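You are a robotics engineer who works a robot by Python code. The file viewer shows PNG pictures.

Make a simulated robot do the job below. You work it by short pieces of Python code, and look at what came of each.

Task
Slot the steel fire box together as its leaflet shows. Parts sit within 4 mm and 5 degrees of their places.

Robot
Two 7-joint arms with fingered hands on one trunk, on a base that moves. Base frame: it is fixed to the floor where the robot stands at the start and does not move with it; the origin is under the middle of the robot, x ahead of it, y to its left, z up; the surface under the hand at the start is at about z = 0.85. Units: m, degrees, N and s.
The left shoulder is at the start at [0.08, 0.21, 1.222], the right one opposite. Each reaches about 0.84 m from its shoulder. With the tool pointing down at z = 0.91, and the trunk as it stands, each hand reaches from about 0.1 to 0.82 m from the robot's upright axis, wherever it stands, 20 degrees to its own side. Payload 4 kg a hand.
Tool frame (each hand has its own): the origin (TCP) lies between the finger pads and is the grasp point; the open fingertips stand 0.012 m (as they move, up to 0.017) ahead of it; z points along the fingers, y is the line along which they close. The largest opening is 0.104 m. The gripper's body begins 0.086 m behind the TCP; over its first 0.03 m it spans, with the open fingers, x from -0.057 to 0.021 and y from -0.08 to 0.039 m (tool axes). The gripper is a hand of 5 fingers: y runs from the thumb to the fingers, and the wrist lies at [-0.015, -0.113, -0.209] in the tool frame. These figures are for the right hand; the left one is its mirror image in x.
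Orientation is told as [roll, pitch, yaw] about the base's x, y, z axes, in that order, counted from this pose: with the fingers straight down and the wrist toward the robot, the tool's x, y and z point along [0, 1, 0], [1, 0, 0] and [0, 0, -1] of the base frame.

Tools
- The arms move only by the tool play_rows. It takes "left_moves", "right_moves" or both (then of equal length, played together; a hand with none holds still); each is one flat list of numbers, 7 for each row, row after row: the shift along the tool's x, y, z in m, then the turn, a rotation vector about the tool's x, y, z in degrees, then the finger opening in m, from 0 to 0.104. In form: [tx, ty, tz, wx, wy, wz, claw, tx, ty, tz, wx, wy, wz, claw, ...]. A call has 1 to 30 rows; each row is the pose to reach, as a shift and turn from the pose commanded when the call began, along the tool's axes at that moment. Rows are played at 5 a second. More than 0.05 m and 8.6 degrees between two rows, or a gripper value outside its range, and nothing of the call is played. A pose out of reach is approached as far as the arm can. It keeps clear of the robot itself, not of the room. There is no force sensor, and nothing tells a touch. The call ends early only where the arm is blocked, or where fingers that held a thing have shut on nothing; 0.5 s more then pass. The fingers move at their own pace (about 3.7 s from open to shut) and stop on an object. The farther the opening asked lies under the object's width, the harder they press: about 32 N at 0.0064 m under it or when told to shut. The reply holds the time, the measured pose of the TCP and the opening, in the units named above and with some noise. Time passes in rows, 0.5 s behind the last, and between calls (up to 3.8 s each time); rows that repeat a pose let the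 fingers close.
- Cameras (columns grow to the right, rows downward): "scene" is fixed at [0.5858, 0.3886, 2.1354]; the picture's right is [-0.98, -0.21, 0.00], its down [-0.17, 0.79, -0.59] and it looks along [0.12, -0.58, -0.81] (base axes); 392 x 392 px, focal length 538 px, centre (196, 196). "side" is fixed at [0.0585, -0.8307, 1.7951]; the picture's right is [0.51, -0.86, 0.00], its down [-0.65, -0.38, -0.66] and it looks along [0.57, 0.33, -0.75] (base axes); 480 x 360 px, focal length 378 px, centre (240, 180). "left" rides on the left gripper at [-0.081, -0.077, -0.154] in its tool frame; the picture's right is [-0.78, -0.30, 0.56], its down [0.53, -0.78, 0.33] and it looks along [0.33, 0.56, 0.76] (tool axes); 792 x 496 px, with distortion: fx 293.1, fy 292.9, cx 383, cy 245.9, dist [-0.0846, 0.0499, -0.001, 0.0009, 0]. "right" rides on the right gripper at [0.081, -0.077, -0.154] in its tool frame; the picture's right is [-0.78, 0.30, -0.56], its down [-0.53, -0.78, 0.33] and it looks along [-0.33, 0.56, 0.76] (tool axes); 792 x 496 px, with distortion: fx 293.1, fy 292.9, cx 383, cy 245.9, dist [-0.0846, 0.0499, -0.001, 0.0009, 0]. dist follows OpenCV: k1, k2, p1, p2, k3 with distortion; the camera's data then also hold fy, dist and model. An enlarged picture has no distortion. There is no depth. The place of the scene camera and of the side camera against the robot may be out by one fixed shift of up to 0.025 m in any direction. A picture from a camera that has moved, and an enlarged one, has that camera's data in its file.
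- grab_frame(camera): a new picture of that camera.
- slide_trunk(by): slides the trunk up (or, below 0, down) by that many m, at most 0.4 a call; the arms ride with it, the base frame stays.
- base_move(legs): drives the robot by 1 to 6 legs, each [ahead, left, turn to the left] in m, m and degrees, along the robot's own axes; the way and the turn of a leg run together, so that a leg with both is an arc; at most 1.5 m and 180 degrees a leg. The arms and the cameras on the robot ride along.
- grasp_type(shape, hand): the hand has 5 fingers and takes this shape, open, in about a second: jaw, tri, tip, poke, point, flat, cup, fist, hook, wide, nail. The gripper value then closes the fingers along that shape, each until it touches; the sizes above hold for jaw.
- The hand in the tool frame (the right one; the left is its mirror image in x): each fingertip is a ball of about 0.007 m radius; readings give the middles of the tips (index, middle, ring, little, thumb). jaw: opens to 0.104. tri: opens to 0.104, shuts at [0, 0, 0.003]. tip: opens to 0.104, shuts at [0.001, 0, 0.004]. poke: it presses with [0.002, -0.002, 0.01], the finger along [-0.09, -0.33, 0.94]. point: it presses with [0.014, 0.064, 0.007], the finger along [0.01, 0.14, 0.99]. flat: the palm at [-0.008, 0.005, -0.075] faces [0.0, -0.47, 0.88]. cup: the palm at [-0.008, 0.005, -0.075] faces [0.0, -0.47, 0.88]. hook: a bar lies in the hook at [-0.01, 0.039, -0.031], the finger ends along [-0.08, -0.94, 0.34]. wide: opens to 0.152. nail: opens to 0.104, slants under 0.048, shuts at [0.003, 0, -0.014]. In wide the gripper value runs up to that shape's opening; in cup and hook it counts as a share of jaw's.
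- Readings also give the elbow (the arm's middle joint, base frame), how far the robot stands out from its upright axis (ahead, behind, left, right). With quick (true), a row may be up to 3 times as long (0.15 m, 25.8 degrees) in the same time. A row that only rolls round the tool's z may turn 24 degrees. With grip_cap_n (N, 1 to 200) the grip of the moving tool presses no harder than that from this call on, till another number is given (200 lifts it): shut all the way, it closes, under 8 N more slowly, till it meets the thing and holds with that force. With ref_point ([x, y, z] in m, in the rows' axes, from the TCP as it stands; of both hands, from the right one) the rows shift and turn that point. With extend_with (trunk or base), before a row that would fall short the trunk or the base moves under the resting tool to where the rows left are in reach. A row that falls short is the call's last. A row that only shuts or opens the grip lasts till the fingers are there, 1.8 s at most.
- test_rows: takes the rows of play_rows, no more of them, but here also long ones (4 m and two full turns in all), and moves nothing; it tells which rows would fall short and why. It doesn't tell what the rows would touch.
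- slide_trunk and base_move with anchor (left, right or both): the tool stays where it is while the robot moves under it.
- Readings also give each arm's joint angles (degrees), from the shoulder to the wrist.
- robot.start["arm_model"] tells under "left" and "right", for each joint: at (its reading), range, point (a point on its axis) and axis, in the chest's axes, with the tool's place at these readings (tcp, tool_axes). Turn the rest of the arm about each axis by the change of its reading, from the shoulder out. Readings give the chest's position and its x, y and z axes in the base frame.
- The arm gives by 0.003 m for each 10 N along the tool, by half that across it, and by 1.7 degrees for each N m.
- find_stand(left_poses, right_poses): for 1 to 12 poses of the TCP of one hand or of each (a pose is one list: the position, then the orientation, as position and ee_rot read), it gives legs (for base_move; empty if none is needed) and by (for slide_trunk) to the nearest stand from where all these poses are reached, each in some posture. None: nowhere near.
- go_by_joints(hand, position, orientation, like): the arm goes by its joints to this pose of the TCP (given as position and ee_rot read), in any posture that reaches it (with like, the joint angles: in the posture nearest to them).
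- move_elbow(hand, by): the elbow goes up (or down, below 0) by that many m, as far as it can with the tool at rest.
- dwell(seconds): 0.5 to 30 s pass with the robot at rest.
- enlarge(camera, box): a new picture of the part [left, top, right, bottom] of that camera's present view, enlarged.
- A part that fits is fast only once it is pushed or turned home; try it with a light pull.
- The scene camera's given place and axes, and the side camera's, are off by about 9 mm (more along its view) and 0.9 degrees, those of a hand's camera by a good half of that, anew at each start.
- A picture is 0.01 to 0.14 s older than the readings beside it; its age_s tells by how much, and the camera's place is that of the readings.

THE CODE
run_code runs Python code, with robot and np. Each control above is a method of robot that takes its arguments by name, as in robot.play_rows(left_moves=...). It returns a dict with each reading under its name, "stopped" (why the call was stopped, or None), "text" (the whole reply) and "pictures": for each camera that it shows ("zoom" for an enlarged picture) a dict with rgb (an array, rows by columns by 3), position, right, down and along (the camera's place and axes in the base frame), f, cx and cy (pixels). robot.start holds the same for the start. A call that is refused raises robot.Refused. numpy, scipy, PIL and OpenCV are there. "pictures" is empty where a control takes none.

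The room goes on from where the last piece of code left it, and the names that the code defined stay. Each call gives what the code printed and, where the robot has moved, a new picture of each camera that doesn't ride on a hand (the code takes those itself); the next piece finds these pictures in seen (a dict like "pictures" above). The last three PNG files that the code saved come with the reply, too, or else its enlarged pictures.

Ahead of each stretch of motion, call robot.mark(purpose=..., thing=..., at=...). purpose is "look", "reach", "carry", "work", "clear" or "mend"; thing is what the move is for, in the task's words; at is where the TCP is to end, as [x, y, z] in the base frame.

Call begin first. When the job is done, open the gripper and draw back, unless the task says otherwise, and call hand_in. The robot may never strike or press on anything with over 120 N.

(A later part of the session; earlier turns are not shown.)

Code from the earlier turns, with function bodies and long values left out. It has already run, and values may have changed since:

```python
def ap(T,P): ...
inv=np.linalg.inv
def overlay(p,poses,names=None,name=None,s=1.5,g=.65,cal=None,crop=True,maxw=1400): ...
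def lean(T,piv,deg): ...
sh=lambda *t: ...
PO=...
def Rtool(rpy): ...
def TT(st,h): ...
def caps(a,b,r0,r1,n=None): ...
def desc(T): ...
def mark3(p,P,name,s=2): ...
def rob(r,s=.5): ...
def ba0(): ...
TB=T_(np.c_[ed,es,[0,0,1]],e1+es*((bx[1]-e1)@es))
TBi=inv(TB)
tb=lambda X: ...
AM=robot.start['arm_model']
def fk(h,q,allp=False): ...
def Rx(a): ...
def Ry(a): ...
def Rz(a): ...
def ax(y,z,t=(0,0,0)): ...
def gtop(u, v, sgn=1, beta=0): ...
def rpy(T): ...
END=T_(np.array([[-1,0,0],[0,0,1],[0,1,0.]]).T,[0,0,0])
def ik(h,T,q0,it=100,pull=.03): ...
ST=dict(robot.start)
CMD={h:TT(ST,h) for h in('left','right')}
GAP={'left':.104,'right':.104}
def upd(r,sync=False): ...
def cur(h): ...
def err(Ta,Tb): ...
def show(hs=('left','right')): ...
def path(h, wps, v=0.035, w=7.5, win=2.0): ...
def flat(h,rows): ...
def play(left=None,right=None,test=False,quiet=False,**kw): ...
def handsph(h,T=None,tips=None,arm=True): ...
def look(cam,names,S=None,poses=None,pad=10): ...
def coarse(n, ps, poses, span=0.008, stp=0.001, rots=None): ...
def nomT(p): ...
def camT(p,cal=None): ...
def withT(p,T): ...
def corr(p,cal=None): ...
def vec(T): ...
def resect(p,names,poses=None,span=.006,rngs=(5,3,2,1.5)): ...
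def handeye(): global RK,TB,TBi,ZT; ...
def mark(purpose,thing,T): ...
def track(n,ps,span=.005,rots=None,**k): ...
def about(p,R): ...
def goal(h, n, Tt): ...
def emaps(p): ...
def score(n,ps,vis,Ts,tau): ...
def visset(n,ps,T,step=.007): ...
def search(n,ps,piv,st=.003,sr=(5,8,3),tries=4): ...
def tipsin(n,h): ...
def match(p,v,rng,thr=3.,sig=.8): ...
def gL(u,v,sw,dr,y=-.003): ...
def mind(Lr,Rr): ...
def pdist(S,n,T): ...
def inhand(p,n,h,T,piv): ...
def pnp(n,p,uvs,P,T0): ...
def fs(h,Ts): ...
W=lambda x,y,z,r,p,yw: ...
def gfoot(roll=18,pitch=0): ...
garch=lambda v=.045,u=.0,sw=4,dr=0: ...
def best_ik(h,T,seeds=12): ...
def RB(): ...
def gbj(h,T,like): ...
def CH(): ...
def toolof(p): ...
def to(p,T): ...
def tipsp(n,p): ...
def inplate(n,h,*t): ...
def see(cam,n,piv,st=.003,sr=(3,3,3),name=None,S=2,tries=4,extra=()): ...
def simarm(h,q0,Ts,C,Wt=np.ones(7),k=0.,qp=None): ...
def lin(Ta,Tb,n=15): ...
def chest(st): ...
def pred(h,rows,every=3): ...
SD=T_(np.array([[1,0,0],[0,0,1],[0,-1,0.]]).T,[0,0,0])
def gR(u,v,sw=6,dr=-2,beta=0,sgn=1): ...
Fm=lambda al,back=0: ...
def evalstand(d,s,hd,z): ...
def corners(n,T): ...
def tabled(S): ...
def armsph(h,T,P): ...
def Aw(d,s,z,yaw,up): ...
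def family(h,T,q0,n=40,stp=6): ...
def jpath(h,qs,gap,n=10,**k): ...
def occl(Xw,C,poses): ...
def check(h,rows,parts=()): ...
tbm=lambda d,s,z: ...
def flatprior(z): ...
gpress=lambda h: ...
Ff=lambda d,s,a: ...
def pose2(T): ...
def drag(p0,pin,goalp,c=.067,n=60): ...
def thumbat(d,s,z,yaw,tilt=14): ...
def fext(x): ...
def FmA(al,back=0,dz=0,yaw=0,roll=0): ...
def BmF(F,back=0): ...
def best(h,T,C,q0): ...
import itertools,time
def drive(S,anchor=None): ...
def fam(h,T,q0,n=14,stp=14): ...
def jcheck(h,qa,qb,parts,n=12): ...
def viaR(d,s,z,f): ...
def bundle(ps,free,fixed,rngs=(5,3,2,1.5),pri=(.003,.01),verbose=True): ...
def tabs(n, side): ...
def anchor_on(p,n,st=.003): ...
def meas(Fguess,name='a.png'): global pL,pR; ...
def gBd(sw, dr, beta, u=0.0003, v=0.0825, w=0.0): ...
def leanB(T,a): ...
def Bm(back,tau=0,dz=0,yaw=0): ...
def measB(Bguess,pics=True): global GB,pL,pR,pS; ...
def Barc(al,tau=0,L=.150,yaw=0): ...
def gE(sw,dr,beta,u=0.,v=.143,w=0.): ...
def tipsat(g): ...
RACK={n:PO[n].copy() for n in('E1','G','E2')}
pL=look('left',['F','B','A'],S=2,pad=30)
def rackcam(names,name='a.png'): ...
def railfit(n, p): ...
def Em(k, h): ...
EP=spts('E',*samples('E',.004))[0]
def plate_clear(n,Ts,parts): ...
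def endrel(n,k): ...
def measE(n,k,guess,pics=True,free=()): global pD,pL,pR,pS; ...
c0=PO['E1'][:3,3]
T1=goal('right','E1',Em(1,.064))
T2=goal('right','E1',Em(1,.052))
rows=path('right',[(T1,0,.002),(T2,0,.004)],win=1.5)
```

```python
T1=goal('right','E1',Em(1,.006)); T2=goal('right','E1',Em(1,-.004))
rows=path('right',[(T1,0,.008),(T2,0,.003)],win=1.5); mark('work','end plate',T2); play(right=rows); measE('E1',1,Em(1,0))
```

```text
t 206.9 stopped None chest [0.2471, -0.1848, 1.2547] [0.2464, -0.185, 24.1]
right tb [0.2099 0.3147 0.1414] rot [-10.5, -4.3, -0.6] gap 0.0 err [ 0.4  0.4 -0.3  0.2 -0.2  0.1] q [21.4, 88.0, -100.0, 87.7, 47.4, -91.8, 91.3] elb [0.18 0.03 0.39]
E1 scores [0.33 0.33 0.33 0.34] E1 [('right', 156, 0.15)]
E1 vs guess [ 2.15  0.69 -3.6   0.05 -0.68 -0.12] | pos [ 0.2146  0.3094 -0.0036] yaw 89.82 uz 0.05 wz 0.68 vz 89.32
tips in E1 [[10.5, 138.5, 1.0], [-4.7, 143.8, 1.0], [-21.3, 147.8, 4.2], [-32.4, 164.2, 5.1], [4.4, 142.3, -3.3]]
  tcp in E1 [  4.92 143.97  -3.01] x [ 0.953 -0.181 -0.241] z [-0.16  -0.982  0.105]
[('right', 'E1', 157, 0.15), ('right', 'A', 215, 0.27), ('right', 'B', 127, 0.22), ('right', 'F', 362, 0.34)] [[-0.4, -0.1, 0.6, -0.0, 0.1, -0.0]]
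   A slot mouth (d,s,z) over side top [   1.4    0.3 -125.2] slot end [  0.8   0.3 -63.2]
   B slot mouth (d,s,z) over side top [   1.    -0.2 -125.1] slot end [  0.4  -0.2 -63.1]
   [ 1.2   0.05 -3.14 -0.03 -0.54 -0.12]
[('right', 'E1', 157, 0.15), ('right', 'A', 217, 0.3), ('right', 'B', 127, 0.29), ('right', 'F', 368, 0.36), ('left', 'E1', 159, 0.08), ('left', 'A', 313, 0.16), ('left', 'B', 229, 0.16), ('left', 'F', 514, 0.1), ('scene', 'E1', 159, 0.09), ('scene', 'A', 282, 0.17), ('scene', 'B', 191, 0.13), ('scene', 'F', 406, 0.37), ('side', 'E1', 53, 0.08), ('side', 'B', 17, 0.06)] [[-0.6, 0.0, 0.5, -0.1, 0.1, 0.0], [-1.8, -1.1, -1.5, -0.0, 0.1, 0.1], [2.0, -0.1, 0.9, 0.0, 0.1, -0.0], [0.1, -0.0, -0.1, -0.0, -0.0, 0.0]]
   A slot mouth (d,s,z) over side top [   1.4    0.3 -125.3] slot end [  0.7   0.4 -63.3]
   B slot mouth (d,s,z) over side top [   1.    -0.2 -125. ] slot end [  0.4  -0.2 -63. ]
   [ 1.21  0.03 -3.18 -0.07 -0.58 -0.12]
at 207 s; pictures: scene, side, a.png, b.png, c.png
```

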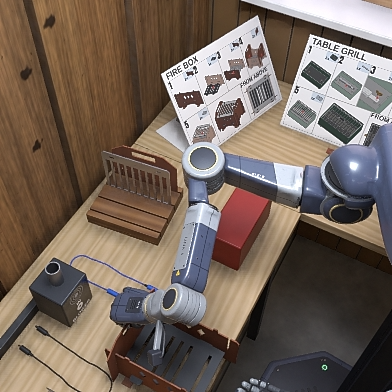

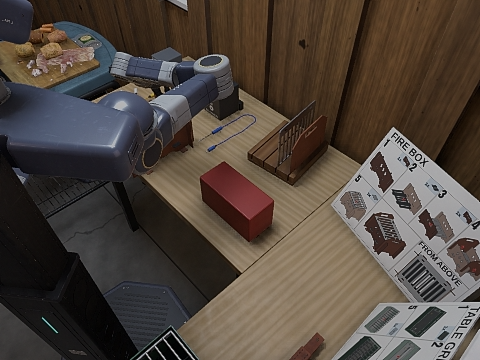

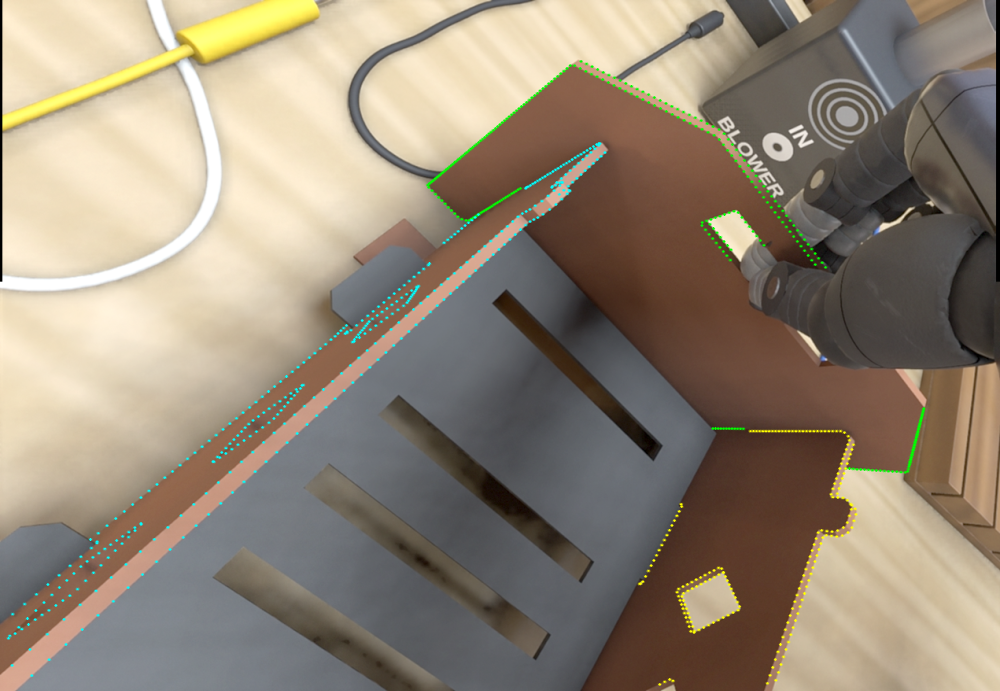

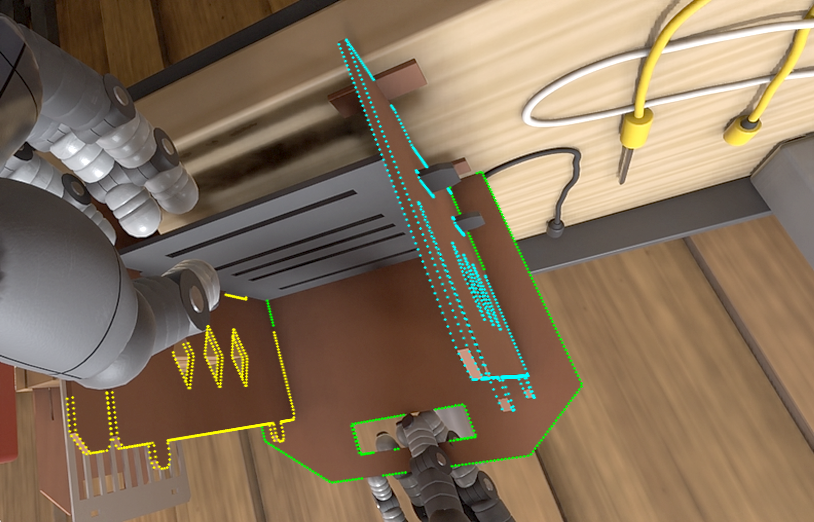

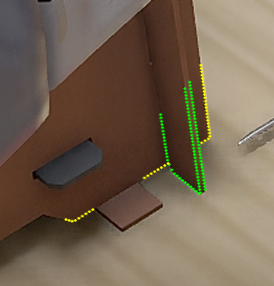

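```python
C=CH()
for sw,dr,beta in itertools.product((3,7),(-7,-10),(11,14,17)):
    T=PO['E2']@gE(sw,dr,beta,.005); q,e,m,P=ik('right',inv(C)@tbm(0,0,.05)@T,[60,76,-86,48,122,-66,-88],pull=0); S=np.vstack([handsph('right',T,tipsat(.018),arm=False),caps(*ap(C,P[[5,3]]),.05,.06)])
    print(sw,dr,beta,[round(float(pdist(S,k,PO[k])),3) for k in('E2','G')],np.round(q),round(e,4),np.round(tb(ap(T,[[-.015,-.113,-.209],[.081,-.077,-.154]])),2).tolist())
gE2=gE(6,-9,14,.005,.1435); Tg=PO['E2']@gE2; Tp=tbm(-.003,-.003,.058)@Tg
To=tbm(0,0,-.0015)@CMD['right']
rows=[(T,.03) for T in lin(CMD['right'],To,3)[1:]]+[(To,.03)]*3
keep=CMD['right'],GAP['right']; CMD['right'],GAP['right']=To,.03
mid=lin(To,Tp,11)[5]
rows+=path('right',[(tbm(-.002,0,.045)@To,.03,.02),(tbm(0,0,.06)@mid,.026),(tbm(-.02,.03,.02)@Tp,.022),(Tp,.022,.02)]); CMD['right'],GAP['right']=keep
c,t_=check('right',rows,['E2','G','B'])
print([round(float(pdist(handsph('right',T,tipsat(.028),arm=False),'E1',PO['E1'])),3) for T,g_ in rows[4:12]])
```

```text
3 -7 11 [0.006, 0.007] [  70.   89.  -82.   21.  125.  -96. -111.] 0.0 [[0.43, -0.25, 0.35], [0.34, -0.23, 0.28]]
3 -7 14 [0.006, 0.007] [  74.   88.  -81.   27.  125.  -93. -111.] 0.0 [[0.42, -0.25, 0.35], [0.34, -0.23, 0.28]]
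3 -7 17 [0.006, 0.007] [  77.   87.  -81.   32.  125.  -90. -111.] 0.0 [[0.41, -0.26, 0.35], [0.33, -0.23, 0.27]]
3 -10 11 [0.006, 0.009] [  69.   88.  -81.   15.  126.  -99. -114.] 0.0 [[0.43, -0.26, 0.35], [0.34, -0.24, 0.28]]
3 -10 14 [0.006, 0.009] [  73.   87.  -80.   23.  126.  -96. -114.] 0.0 [[0.42, -0.26, 0.34], [0.34, -0.24, 0.27]]
3 -10 17 [0.006, 0.009] [  76.   86.  -80.   28.  126.  -92. -114.] 0.0 [[0.42, -0.27, 0.34], [0.33, -0.24, 0.27]]
7 -7 11 [0.006, 0.007] [  67.   89.  -83.   16.  125. -100. -116.] 0.0 [[0.44, -0.25, 0.35], [0.35, -0.23, 0.28]]
7 -7 14 [0.006, 0.007] [  72.   88.  -82.   23.  125.  -96. -116.] 0.0 [[0.43, -0.25, 0.35], [0.34, -0.23, 0.28]]
7 -7 17 [0.006, 0.007] [  75.   88.  -81.   29.  124.  -93. -115.] 0.0 [[0.42, -0.25, 0.35], [0.34, -0.23, 0.27]]
7 -10 11 [0.006, 0.009] [  65.   89.  -82.    9.  126. -103. -120.] 0.0 [[0.44, -0.26, 0.35], [0.35, -0.24, 0.28]]
7 -10 14 [0.006, 0.009] [  70.   88.  -81.   18.  126.  -99. -118.] 0.0 [[0.43, -0.26, 0.35], [0.34, -0.24, 0.27]]
7 -10 17 [0.006, 0.009] [  74.   87.  -80.   25.  126.  -95. -118.] 0.0 [[0.42, -0.26, 0.35], [0.34, -0.24, 0.27]]
right elbow [[0.18, 0.03, 0.39], [0.18, 0.03, 0.39], [0.18, -0.01, 0.42], [0.15, -0.2, 0.44], [0.07, -0.29, 0.41], [0.09, -0.27, 0.37], [0.13, -0.23, 0.38], [0.13, -0.23, 0.38]] q end [  72.   88.  -75.   22.  120.  -98. -115.] min marg [17. 27. 47. 20. 43. 17. 57.] err 0.0000
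25 rows; table/side/box/grill [0.125 0.241 0.197 0.254] other arm 0.227 {'E2': np.float64(0.023), 'G': np.float64(0.028), 'B': np.float64(0.046)} every row is in reach
[0.007, 0.007, 0.005, 0.01, 0.015, 0.019, 0.04, 0.07]
at 207 s; pictures: scene, side
```

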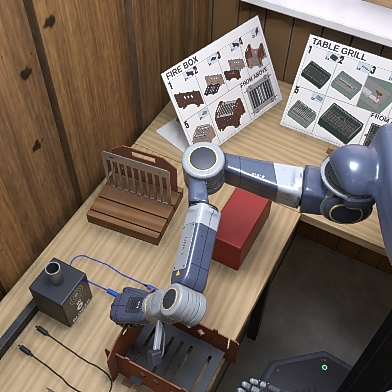

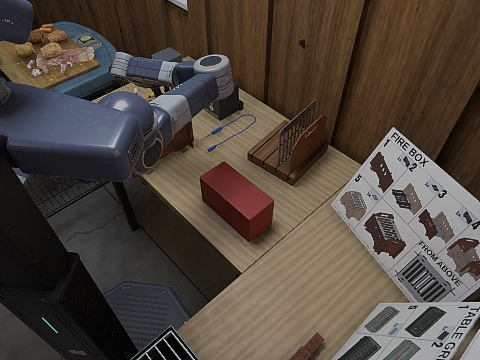

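```python
mark('clear','end plate',To); play(right=rows[:3],quiet=True); print(ST['right_fingertips'])
mark('reach','second end plate',Tg); play(right=rows[5:]); pR=rackcam(['E2','G'])
```

```text
[[0.0049, 0.0215, 0.0037], [-0.0108, 0.0219, 0.004], [-0.0284, 0.022, 0.0001], [-0.0423, 0.0233, -0.0122], [0.0006, -0.0237, 0.0034]]
t 213.9 stopped None chest [0.246, -0.1872, 1.2525] [0.2464, -0.185, 24.1]
right tb [ 0.432  -0.125   0.2114] rot [-14.6, -5.7, 89.0] gap 0.0209 err [ 1.3 -0.6 -2.1 -0.   0.2 -0. ] q [72.2, 87.2, -71.9, 23.1, 117.1, -99.0, -113.8] elb [ 0.13 -0.23  0.38]
[('right', 'E2', 254, 0.19), ('right', 'G', 587, 0.14)] [[-0.3, 1.0, -0.1, -0.2, 0.0, -0.0]]
781
tips in E2 [[13.3, 197.9, 11.2], [-2.7, 202.8, 12.5], [-18.4, 211.0, 15.0], [-28.5, 227.2, 16.6], [2.9, 197.8, -25.4]]
  tcp in E2 [  6.12 201.99  -6.82] x [ 0.962 -0.253 -0.104] z [-0.236 -0.96   0.152]
at 214 s; pictures: scene, side, a.png
```

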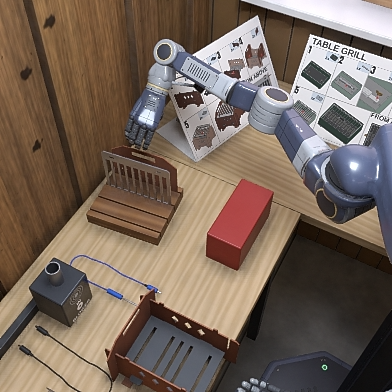

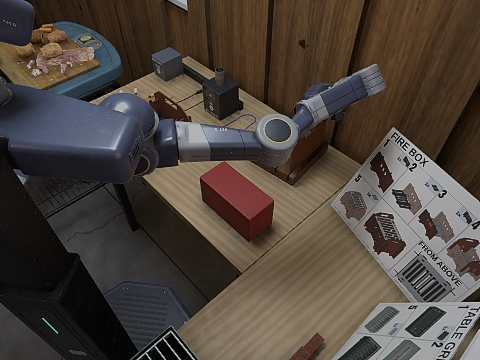

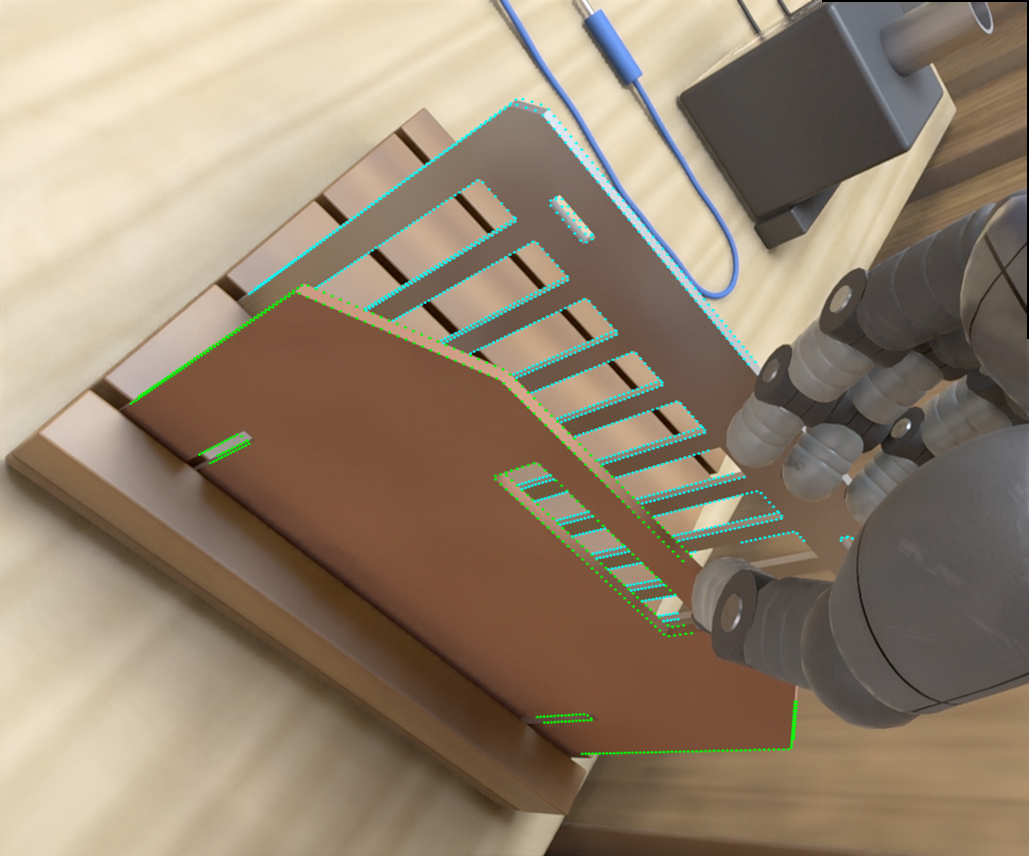

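```python
gE2=gE(6,-9,12.5,.004,.1425,-.002); Tg=to(pR,PO['E2']@gE2)
rows=path('right',[(tbm(0,.0005,.03)@Tg,.02,.018),(tbm(0,0,.012)@Tg,.018,.014),(Tg,.014,.007)]); c,t_=check('right',rows,['E2','G'])
if 'every row' in t_:
    mark('reach','second end plate',Tg); play(right=rows); pR=rackcam(['E2','G'])
```

```text
right elbow [[0.13, -0.23, 0.38], [0.14, -0.21, 0.36], [0.14, -0.21, 0.36]] q end [  69.   83.  -73.   18.  116.  -97. -119.] min marg [36. 37. 74. 16. 47. 16. 53.] err 0.0000
7 rows; table/side/box/grill [0.142 0.184 0.182 0.266] other arm 0.269 {'E2': np.float64(0.006), 'G': np.float64(0.008)} every row is in reach
t 215.8 stopped None chest [0.2455, -0.1881, 1.2543] [0.2464, -0.185, 24.1]
right tb [ 0.4324 -0.1221  0.155 ] rot [-13.6, -6.0, 88.8] gap 0.0148 err [ 0.5 -0.7 -1.8 -0.1 -0.2 -0.1] q [70.2, 82.3, -73.6, 19.6, 116.2, -96.1, -118.3] elb [ 0.13 -0.22  0.36]
[('right', 'E2', 123, 0.49), ('right', 'G', 287, 0.24)] [[0.7, 1.2, 2.2, -0.7, 0.4, 0.2]]
325
tips in E2 [[11.6, 141.7, 11.1], [-4.0, 146.2, 13.4], [-20.0, 154.1, 15.6], [-29.9, 168.6, 17.2], [2.3, 141.5, -17.6]]
  tcp in E2 [  5.4  145.92  -1.9 ] x [ 0.967 -0.231 -0.108] z [-0.215 -0.966  0.144]
at 216 s; pictures: scene, side, a.png
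```

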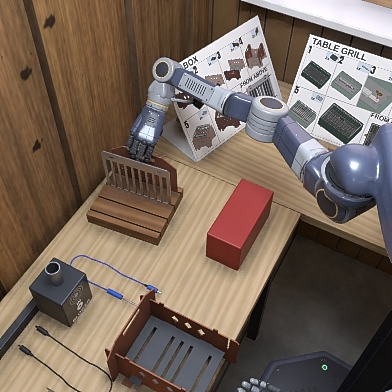

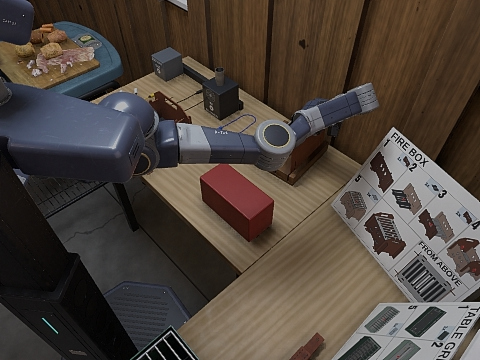

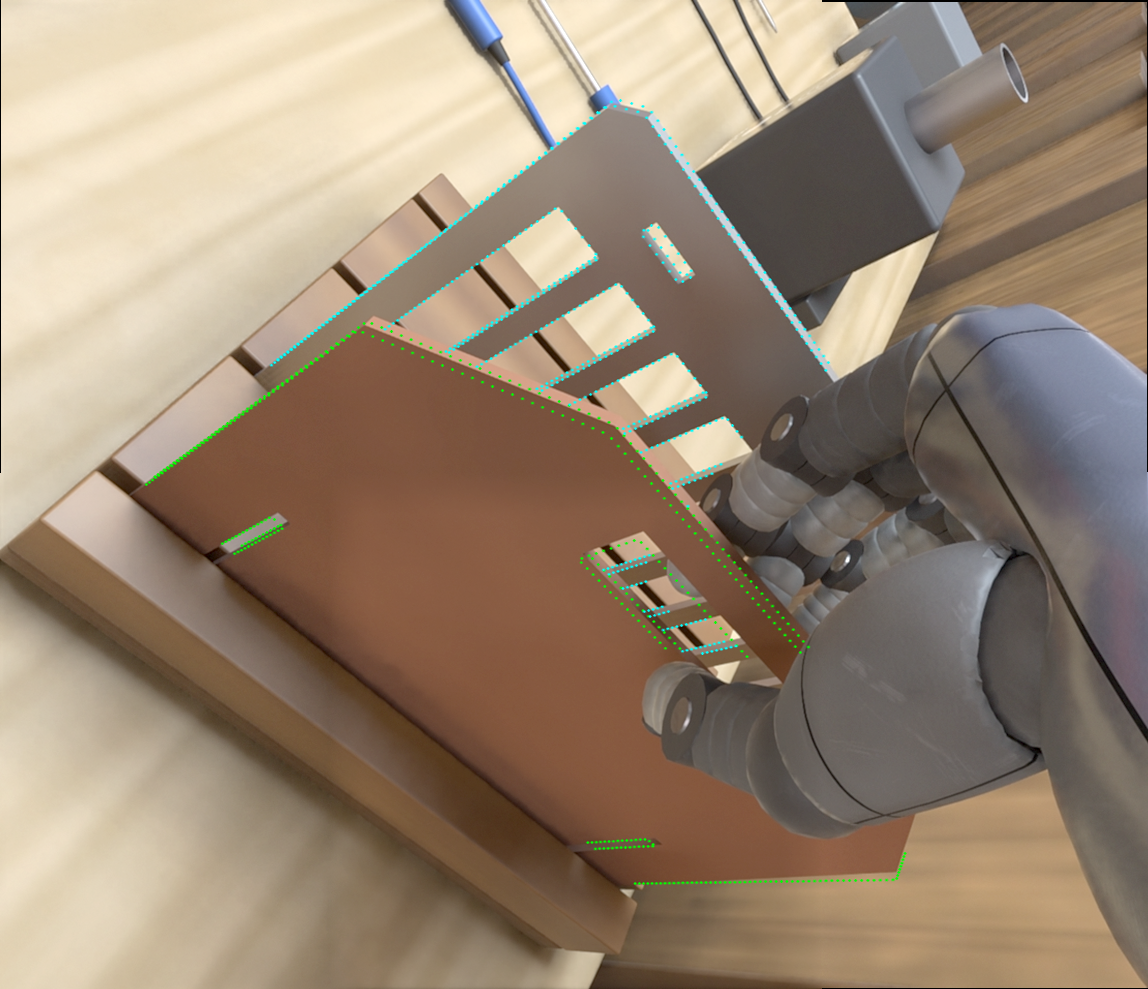

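```python
keep=dict(PO); pR.pop('fix')
for n,pv in(('E2',(0,.01,0)),('G',(0,-.08,0))):
    search(n,[pR],pv,st=.002,sr=(1.5,.5,.5)); tipsp(n,pR)
overlay(pR,PO,['E2','G'],'a.png',s=1,crop=False,maxw=1200); E2c=PO['E2'].copy(); PO.update(keep)
pS=look('scene',['G','E2']); overlay(pS,PO,['E2','G'],'b.png',s=1.5)
```

```text
E2 scores [0.22] E2 [('right', 232, 0.18)]
E2 vs guess [ 0.74  0.31 -0.41 -0.83 -0.11 -0.05] | pos [ 0.4405 -0.1239  0.0087] yaw -173.63 uz -0.02 wz -2.39 vz 87.61
tips in E2 [[11.9, 142.1, 8.9], [-3.7, 146.6, 11.0], [-19.6, 154.7, 12.9], [-29.5, 169.3, 14.1], [2.6, 141.1, -19.9]]
  tcp in E2 [  5.74 145.93  -4.29] x [ 0.966 -0.238 -0.099] z [-0.219 -0.961  0.17 ]
G scores [0.21] G [('right', 275, 0.2)]
G vs guess [ 0.74  0.77 -0.24  0.25 -0.12 -0.19] | pos [ 0.4346 -0.0713  0.0988] yaw -173.76 uz -0.15 wz -1.38 vz 88.61
tips in G [[11.8, 50.5, -39.4], [-3.9, 55.0, -37.2], [-19.8, 63.0, -35.1], [-29.7, 77.6, -33.6], [2.4, 50.0, -68.2]]
  tcp in G [  5.53  54.61 -52.51] x [ 0.966 -0.234 -0.106] z [-0.217 -0.964  0.153]
at 216 s; pictures: a.png, b.png
```

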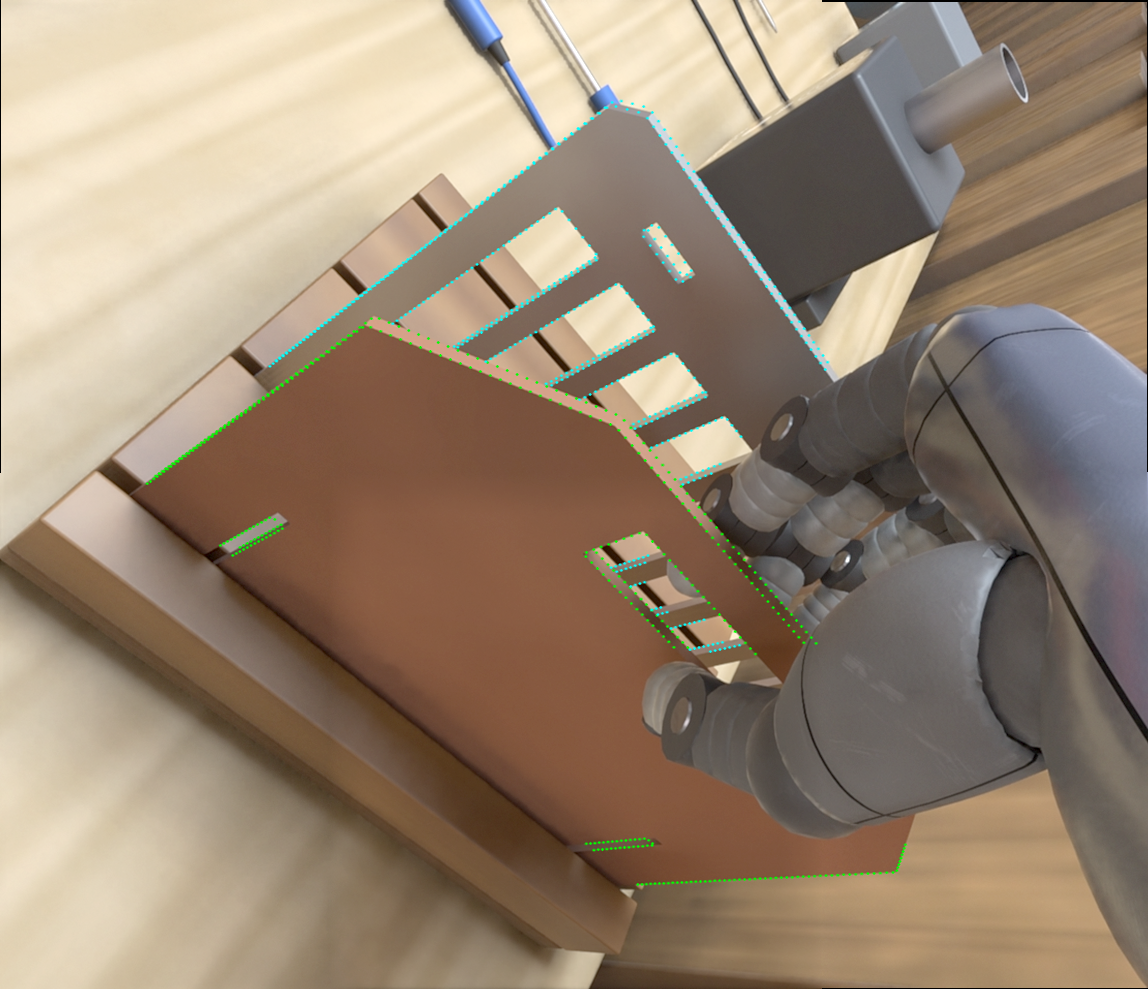

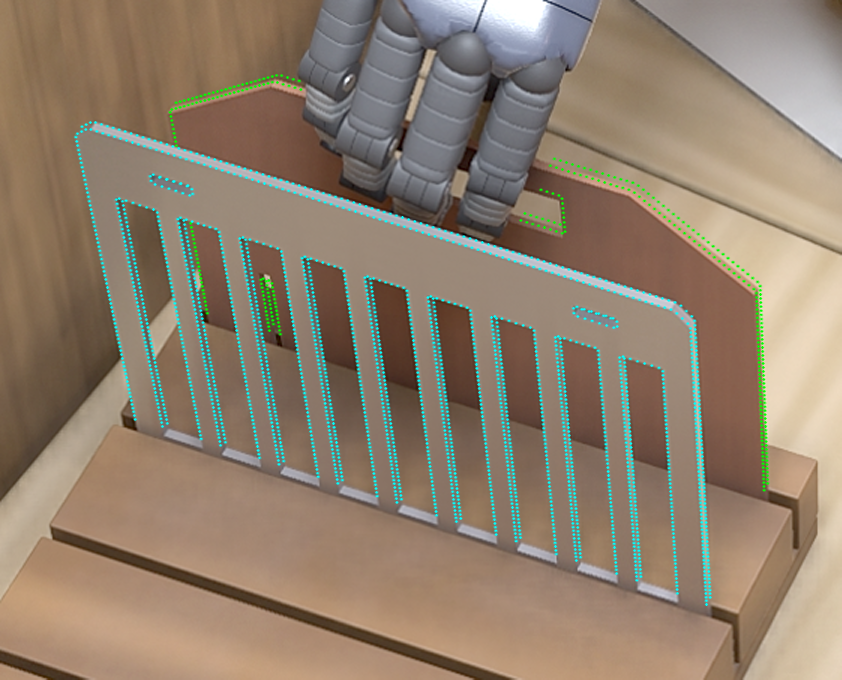

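```python
PO['E2']=E2c; Tc=inplate('E2','right',-.0012,-.0008,.0014); rows=[(Tc,0.0)]*5
mark('reach','second end plate',Tc); play(right=rows,grip_cap_n=28); print(ST['right_fingertips'])
pR=see('right','E2',(0,.01,0),st=.002,sr=(1.5,.5,.5),name='a.png',extra=['G'])
```

```text
t 218.0 stopped None chest [0.2465, -0.1873, 1.2551] [0.2464, -0.1851, 24.1]
right tb [ 0.4356 -0.1205  0.1538] rot [-13.4, -5.9, 89.1] gap 0.0 err [ 2.7 -0.6 -2.1 -0.2  0.   0.2] q [69.7, 82.3, -73.6, 19.0, 115.9, -96.3, -118.7] elb [ 0.13 -0.21  0.36]
[[0.0065, 0.0029, 0.0045], [-0.0123, -0.0004, 0.0027], [-0.0275, 0.0017, 0.001], [-0.0426, 0.0026, -0.012], [-0.0018, -0.0031, 0.0021]]
E2 scores [0.19] E2 [('right', 199, 0.18)]
E2 vs guess [ 0.19 -0.3  -0.65  1.31  0.19 -0.37] | pos [ 0.4407 -0.1242  0.008 ] yaw -173.99 uz 0.03 wz -1.07 vz 88.93
tips in E2 [[9.8, 138.0, 2.4], [-8.4, 143.7, 1.0], [-22.5, 149.1, 4.6], [-34.1, 165.2, 5.3], [1.4, 141.5, -2.9]]
  tcp in E2 [  4.07 143.46  -0.38] x [ 0.966 -0.231 -0.115] z [-0.214 -0.966  0.148]
at 218 s; pictures: scene, side, a.png
```

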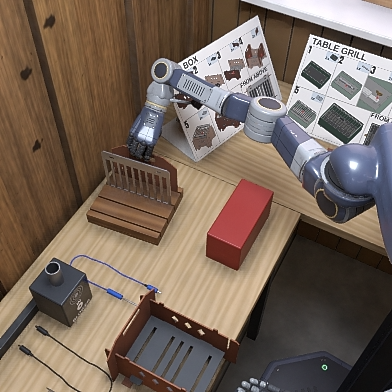

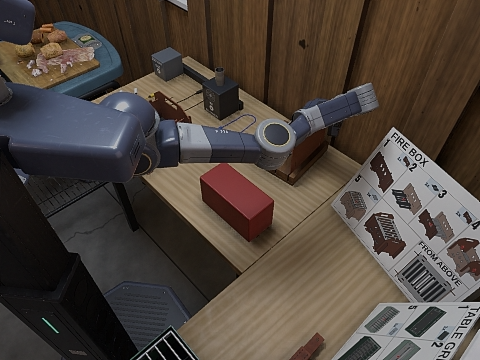

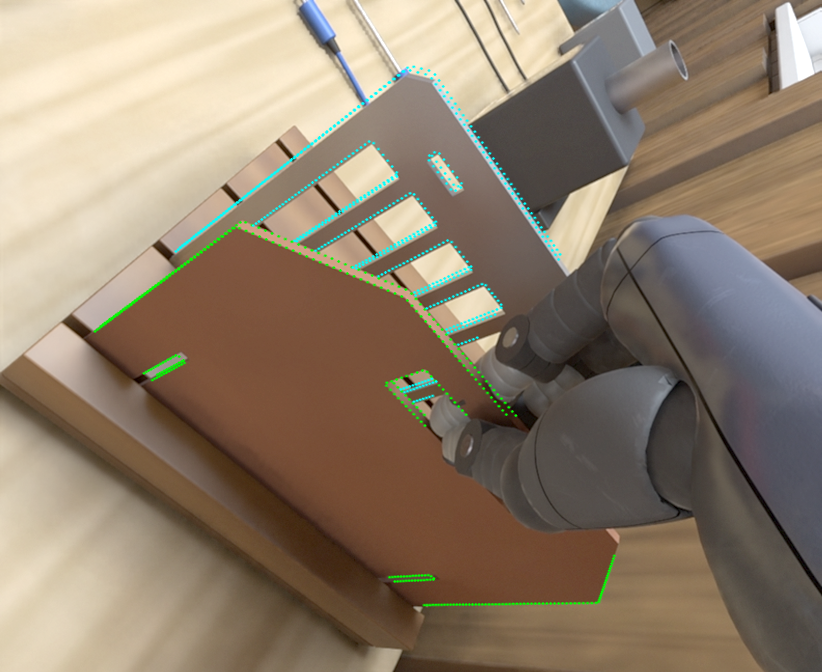

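```python
R0_=CMD['right']; E0=PO['E2'].copy(); ud=(TBi@RACK['E2'])[:3,0]
rows=path('right',[(tbm(0,0,.012)@R0_,0,.005),(tbm(-.002,-.001,.04)@R0_,0,.01),(tbm(-.02,-.006,.062)@R0_,0,.012)]); c,t_=check('right',rows,['G'])
if 'every row' in t_:
    mark('carry','second end plate',rows[-1][0]); play(right=rows); print(ST['right_fingertips'])
    PO['E2']=cur('right')@inv(gE(14,-8,11,.0035,.1415,-.0025))
    pR=see('right','E2',(0,.15,0),st=.0015,sr=(2,4,2),name='a.png',extra=['G'])
```

```text
right elbow [[0.14, -0.21, 0.36], [0.13, -0.22, 0.37], [0.12, -0.24, 0.38], [0.12, -0.24, 0.38]] q end [  76.   86.  -72.   30.  118.  -99. -110.] min marg [31. 38. 74. 15. 46. 16. 53.] err 0.0000
10 rows; table/side/box/grill [0.142 0.197 0.184 0.266] other arm 0.269 {'G': np.float64(0.015)} every row is in reach
t 221.1 stopped None chest [0.2463, -0.1873, 1.2553] [0.2464, -0.185, 24.1]
right tb [ 0.4146 -0.1271  0.2173] rot [-13.3, -6.3, 88.7] gap 0.0 err [ 1.7 -1.2 -0.7  0.1  0.2 -0.2] q [77.1, 86.6, -73.4, 31.4, 119.3, -98.6, -109.5] elb [ 0.11 -0.25  0.38]
[[0.0064, 0.0033, 0.0046], [-0.0122, -0.0026, 0.003], [-0.0286, 0.0009, 0.0003], [-0.0423, 0.0017, -0.0125], [-0.0018, -0.0031, 0.0021]]
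E2 scores [0.39 0.39 0.4  0.4 ] E2 [('right', 283, 0.15)]
E2 vs guess [-0.28 -0.76 -1.32  0.7  -0.09  5.13] | pos [ 0.4192 -0.1214  0.0717] yaw -176.13 uz -0.37 wz 2.16 vz 87.81
tips in E2 [[10.1, 138.0, 2.1], [-8.6, 143.0, -0.9], [-23.2, 149.4, 4.9], [-33.8, 164.8, 6.4], [1.6, 141.6, -3.1]]
  tcp in E2 [  4.27 143.55  -0.59] x [ 0.964 -0.213 -0.158] z [-0.197 -0.974  0.11 ]
at 221 s; pictures: scene, side, a.png
```

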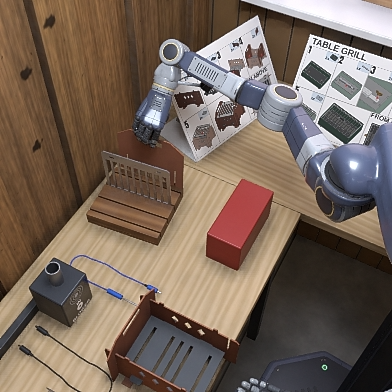

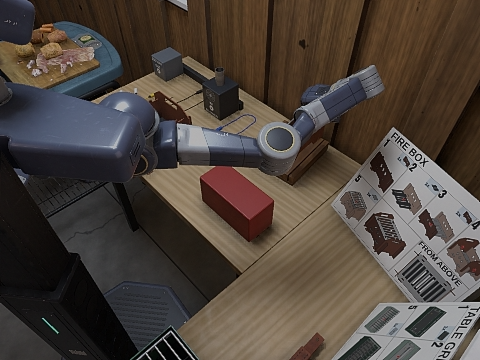

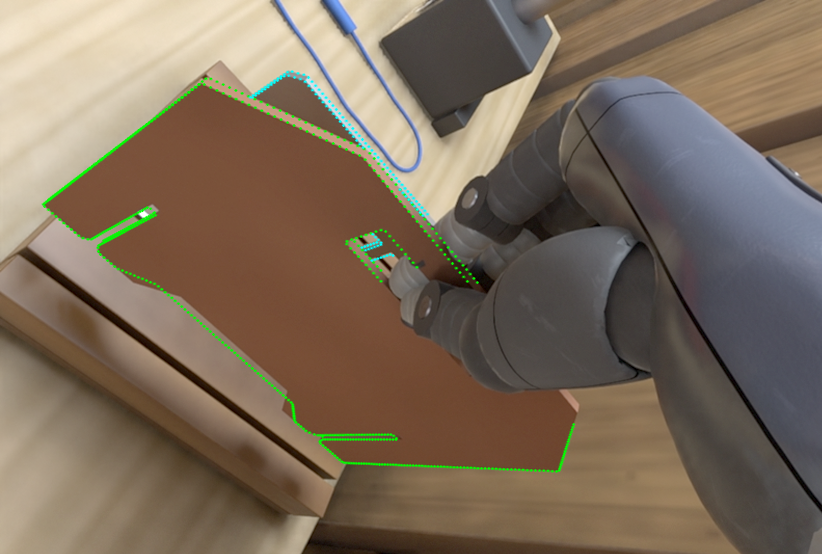

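```python
gEh2=gE(9,-7.5,11.5,.0036,.1406,-.0003); print(np.round(err(gEh2,inv(PO['E2'])@toolof(pR)),1))
Th=to(pR,Em(-1,.134)@gEh2); Tseat=to(pR,Em(-1,-.003)@gEh2)
def simpath(h,q0,Tl,C,n=10):
    Ts=[T for a,b in zip(Tl[:-1],Tl[1:]) for T in lin(a,b,n)[1:]]; o=simarm(h,q0,Ts,C); rg=np.array(AM[h]['range'])
    for q,P,e in o[n-2::n-1]: print('   ',np.round(q),'elb',np.round(tb(P[3])[0],2),'wrist',np.round(tb(P[5])[0],2),'%.3f'%e)
    print('   marg',np.round(np.min([np.minimum(q-rg[:,0],rg[:,1]-q) for q,P,e in o],0)),'err %.3f'%max(e for q,P,e in o),np.round(np.min([tabled(armsph(h,T,oo[1])) for T,oo in zip(Ts,o)],0),3)); return o[-1][0]
def Gm(al,h=0,back=0):   # grate over the box, hinged on A's pegs; u=-d... same axes as the floor
    return PO['A']@sh(0,.1235+h,0)@inv(SD)@Rx(-al)@sh(0,-.075-back,0)@GFL
GFL=ax([0,-1,0],[0,0,1])     # v to the right (gripped band), w up
def gG(sw,dr,beta,u=0,v=.053,w=0):
    T=gR(0,0,sw,dr,beta,sgn=-1); T[:3,3]=0; return sh(u,v,w)@T@sh(0,0,-.002)
print(np.round((TBi@Gm(0))[:3],2),np.round((TBi@RACK['G']@gG(10,-10,8))[:3],2),np.round((TBi@Gm(17)@gG(10,20,8))[:3],2))
for dz in(.0,.14,.22):
    Cz=sh(0,0,dz)@CH(); T0=sh(0,0,dz)@CMD['right']; T1=sh(0,0,.14)@CMD['right']; mid=tbm(.04,.04,.025)@lin(T1,Th,3)[1]; print(dz)
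    q=simpath('right',ST['right_joint angles'],[T0,T1,mid,Th,Tseat],Cz)
    Gg=RACK['G']@gG(10,-5,8)
    q=simpath('right',q,[Tseat,tbm(0,0,.06)@Tseat,tbm(.03,.03,.03)@lin(tbm(0,0,.06)@Tseat,tbm(0,0,.06)@Gg,3)[1],tbm(0,0,.06)@Gg,Gg,tbm(0,0,.1)@Gg,Gm(17,.05)@gG(10,20,8),Gm(17)@gG(10,20,8),Gm(0)@gG(0,10,0,v=.087,w=-.015)],Cz)
```

```text
[-0.1 -0.  -0.1 -1.2  0.1 -0.1]
[[-1.   -0.    0.    0.11]
 [ 0.   -1.    0.    0.31]
 [ 0.    0.    1.    0.12]] [[ 0.95  0.26  0.16  0.43]
 [ 0.28 -0.94 -0.18 -0.07]
 [ 0.1   0.22 -0.97  0.15]] [[ 0.97  0.22  0.13  0.11]
 [-0.14  0.02  0.99  0.26]
 [ 0.21 -0.98  0.05  0.16]]
0.0
    [  70.  102.  -71.   17.  122. -111. -106.] elb [ 0.13 -0.22  0.46] wrist [ 0.41 -0.27  0.55] 0.000
    [ 58. 124. -79. 115.  81. -73.  62.] elb [ 0.12 -0.15  0.57] wrist [0.06 0.14 0.53] 0.000
    [  -6.  118. -101.   94.   88. -111.  117.] elb [0.08 0.12 0.55] wrist [-0.13  0.32  0.48] 0.000
    [ -11.  102. -115.   94.   77. -102.  129.] elb [0.09 0.16 0.47] wrist [-0.13  0.32  0.34] 0.000
   marg [13.  0. 32. 15. 40.  4. 43.] err 0.000 [0.128 0.267 0.22  0.263]
    [  -9.  109. -109.   96.   82. -106.  124.] elb [0.09 0.15 0.51] wrist [-0.13  0.32  0.4 ] 0.000
    [  43.  116. -114.   90.   79.  -96.  126.] elb [ 0.15 -0.09  0.54] wrist [0.21 0.18 0.43] 0.000
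    [  55.  108. -120.   66.   77.  -89.  124.] elb [ 0.15 -0.14  0.5 ] wrist [0.36 0.05 0.4 ] 0.000
    [  54.  101. -124.   65.   74.  -85.  129.] elb [ 0.17 -0.14  0.47] wrist [0.36 0.05 0.34] 0.000
    [  55.  112. -118.   65.   80.  -92.  121.] elb [ 0.15 -0.14  0.52] wrist [0.36 0.05 0.44] 0.000
    [ 105.   15. -106.  132.   37.  -72.  147.] elb [-0.1  -0.13  0.11] wrist [0.04 0.05 0.31] 0.000
    [ 107.   31. -120.  126.   36.  -51.  156.] elb [-0.07 -0.21  0.15] wrist [0.04 0.05 0.26] 0.000
    [ 107.   50. -124.  112.   92.  -32.  118.] elb [-0.04 -0.27  0.22] wrist [ 0.09 -0.01  0.18] 0.000
   marg [ 0.  7. 23. 15. 68.  9.  4.] err 0.000 [0.054 0.095 0.012 0.11 ]
0.14
    [  76.   87.  -74.   30.  119.  -98. -110.] elb [ 0.12 -0.24  0.52] wrist [ 0.41 -0.27  0.55] 0.000
    [ 52.  86. -92. 121.  42. -85.  65.] elb [ 0.17 -0.13  0.52] wrist [0.06 0.14 0.53] 0.000
    [  -6.   87. -101.   94.   61. -115.  123.] elb [0.11 0.15 0.53] wrist [-0.13  0.32  0.48] 0.000
    [ -10.   73. -114.   82.   50. -102.  128.] elb [0.09 0.16 0.46] wrist [-0.13  0.32  0.34] 0.000
   marg [11. 35. 33. 24. 45.  0. 44.] err 0.000 [0.128 0.368 0.244 0.348]
    [  -8.   79. -109.   89.   54. -108.  126.] elb [0.1  0.15 0.49] wrist [-0.13  0.32  0.4 ] 0.000
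    [  44.   88. -112.   85.   53.  -99.  132.] elb [ 0.18 -0.09  0.54] wrist [0.21 0.18 0.43] 0.000
    [  55.   84. -112.   59.   54.  -88.  129.] elb [ 0.17 -0.15  0.52] wrist [0.36 0.05 0.4 ] 0.000
    [  52.   77. -114.   52.   51.  -82.  131.] elb [ 0.17 -0.13  0.48] wrist [0.36 0.05 0.34] 0.000
    [  57.   88. -110.   62.   56.  -91.  127.] elb [ 0.17 -0.16  0.54] wrist [0.36 0.05 0.44] 0.000
    [ 106.   38. -133.  113.   31.  -28.  160.] elb [-0.05 -0.24  0.31] wrist [0.04 0.05 0.31] 0.000
    [ 105.   37. -137.  104.   31.  -19.  158.] elb [-0.05 -0.23  0.31] wrist [0.04 0.05 0.26] 0.000
    [  73.   59. -147.   87.   55.   20.  171.] elb [ 0.1  -0.21  0.4 ] wrist [0.08 0.   0.19] 0.015
   marg [  1.  36.   0.  31. 101.   6.   1.] err 0.015 [0.054 0.226 0.014 0.178]
0.22
    [  75.   79.  -76.   28.  117.  -93. -117.] elb [ 0.11 -0.24  0.56] wrist [ 0.41 -0.27  0.55] 0.000
    [ 57.  54. -93. 118.  14. -87.  48.] elb [ 0.11 -0.14  0.44] wrist [0.06 0.14 0.53] 0.000
    [  -6.   69.  -99.   89.   41. -115.  119.] elb [0.1  0.13 0.52] wrist [-0.13  0.32  0.48] 0.000
    [ -10.   56. -108.   70.   33.  -98.  122.] elb [0.06 0.13 0.46] wrist [-0.13  0.32  0.34] 0.000
   marg [10. 39. 39. 26. 45.  0. 50.] err 0.000 [0.128 0.368 0.234 0.382]
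    [  -7.   62. -105.   80.   36. -106.  121.] elb [0.08 0.13 0.49] wrist [-0.13  0.32  0.4 ] 0.000
    [  45.   70. -108.   78.   35.  -99.  129.] elb [ 0.17 -0.1   0.53] wrist [0.21 0.18 0.43] 0.000
    [  53.   69. -103.   49.   38.  -84.  127.] elb [ 0.16 -0.14  0.52] wrist [0.36 0.05 0.4 ] 0.000
    [  48.   63. -103.   36.   37.  -76.  128.] elb [ 0.15 -0.11  0.49] wrist [0.36 0.05 0.34] 0.000
    [  56.   73. -101.   55.   39.  -89.  126.] elb [ 0.16 -0.15  0.54] wrist [0.36 0.05 0.44] 0.000
    [ 107.   34. -139.   97.   37.  -15.  149.] elb [-0.06 -0.22  0.38] wrist [0.04 0.05 0.31] 0.000
    [ 100.   33. -139.   87.   41.   -6.  148.] elb [-0.04 -0.21  0.38] wrist [0.04 0.05 0.26] 0.000
    [  69.   47. -147.   70.   51.   25.  171.] elb [ 0.08 -0.17  0.43] wrist [0.07 0.01 0.2 ] 0.030
   marg [  0.  51.   0.  34. 113.   7.   1.] err 0.030 [0.054 0.226 0.014 0.225]
at 221 s; pictures: none, as the robot has not moved
```

```python
Em0=Em
def Em(k,h): return Em0(k,h)@(Ry(180) if k<0 else np.eye(4))
def endrel(n,k):
    for sd,su,eu in(('A',k*.105,k*.075),('B',-k*.105,-k*.075)):
        S0=tb(ap(PO[sd],[su,.122,0]))[0]; E=tb(ap(PO[n],[[eu,0,0],[eu,.062,0]])); print('  ',sd,'slot mouth (d,s,z) over side top',np.round((E[0]-S0)*1000,1),'slot end',np.round((E[1]-S0)*1000,1))
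    print('  ',np.round(err(TBi@PO[n],TBi@Em(k,0)),2))
Ew=lambda d,s,h,yaw:to(pR,TB@sh(d,s,h)@Rz(yaw)@END@gEh2)
Th=to(pR,Em(-1,.134)@gEh2); Tseat=to(pR,Em(-1,-.003)@gEh2)
wp=[(Ew(.385,-.128,.092,4),0,.014),(Ew(.27,-.145,.15,6),0,.028),(Ew(.19,-.10,.155,18),0,.028),(Ew(.08,.12,.158,58),0,.028),(Ew(.0,.275,.152,86),0,.026),(tbm(-.001,-.003,.012)@Th,0,.014),(Th,0,.006)]
rows=path('right',wp,w=6.5,win=3.3); c,t_=check('right',rows+[(T,0) for T in lin(Th,Tseat,6)[1:]],['G','E1','B'])
Gc=inv(Th)@Em(-1,.134)
print(plate_clear('E2',[T@Gc for T,g_ in rows],['G','A','B','E1']),np.round(np.min([tabled(np.c_[ap(T@Gc,EP),np.zeros(len(EP))]) for T,g_ in rows],0),3),len(rows))
```

```text
right elbow [[0.11, -0.25, 0.38], [0.07, -0.29, 0.38], [0.0, -0.33, 0.38], [-0.01, -0.33, 0.35], [0.04, -0.3, 0.35], [0.12, -0.24, 0.37], [0.18, -0.13, 0.39], [0.18, -0.01, 0.4], [0.18, 0.01, 0.4], [0.18, -0.0, 0.35], [0.17, -0.0, 0.33]] q end [  26.   75.  -86.   81.  118.  -86. -102.] min marg [ 0. 33. 61. 29. 30.  8. 62.] err 0.0000
39 rows; table/side/box/grill [0.128 0.244 0.152 0.214] other arm 0.066 {'G': np.float64(0.045), 'E1': np.float64(0.133), 'B': np.float64(0.053)} every row is in reach
{'G': 0.0166, 'A': 0.0142, 'B': 0.0142, 'E1': 0.0739} [0.072 0.147 0.031 0.348] 34
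at 221 s; pictures: scene, side
```

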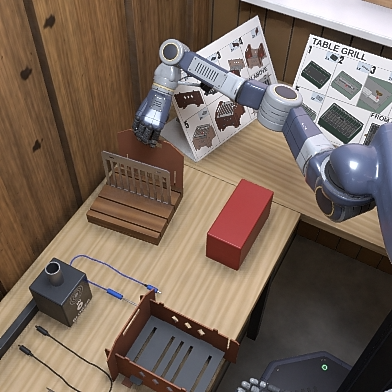

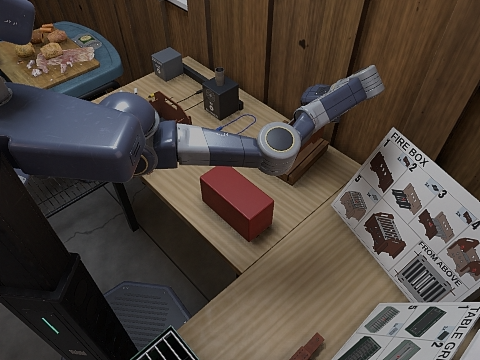

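```python
wp=[(Ew(.40,-.126,.095,4),0,.014),(Ew(.335,-.135,.20,6),0,.028),(Ew(.28,-.07,.212,14),0,.028),(Ew(.19,.03,.20,33),0,.03),(Ew(.09,.16,.165,62),0,.03),(Ew(.012,.285,.152,87),0,.026),(tbm(.001,-.003,.012)@Th,0,.014),(Th,0,.006)]
rows=path('right',wp,w=6.5,win=3.3); c,t_=check('right',rows,['G','E1','B'])
print(plate_clear('E2',[T@Gc for T,g_ in rows],['G','A','B','E1']),np.round(np.min([tabled(np.c_[ap(T@Gc,EP),np.zeros(len(EP))]) for T,g_ in rows],0),3),len(rows))
```

```text
right elbow [[0.11, -0.25, 0.38], [0.09, -0.27, 0.4], [0.06, -0.3, 0.42], [0.05, -0.3, 0.42], [0.08, -0.28, 0.41], [0.14, -0.21, 0.41], [0.18, -0.1, 0.41], [0.18, -0.01, 0.41], [0.18, 0.01, 0.41], [0.18, 0.01, 0.41]] q end [ 25.  92. -77.  80. 133. -93. -93.] min marg [14. 28. 70. 29. 27. 10. 62.] err 0.0000
33 rows; table/side/box/grill [0.205 0.244 0.208 0.259] other arm 0.182 {'G': np.float64(0.045), 'E1': np.float64(0.208), 'B': np.float64(0.153)} every row is in reach
{'G': 0.0184, 'A': 0.0142, 'B': 0.0142, 'E1': 0.0507} [0.073 0.147 0.072 0.412] 33
at 221 s; pictures: scene, side
```

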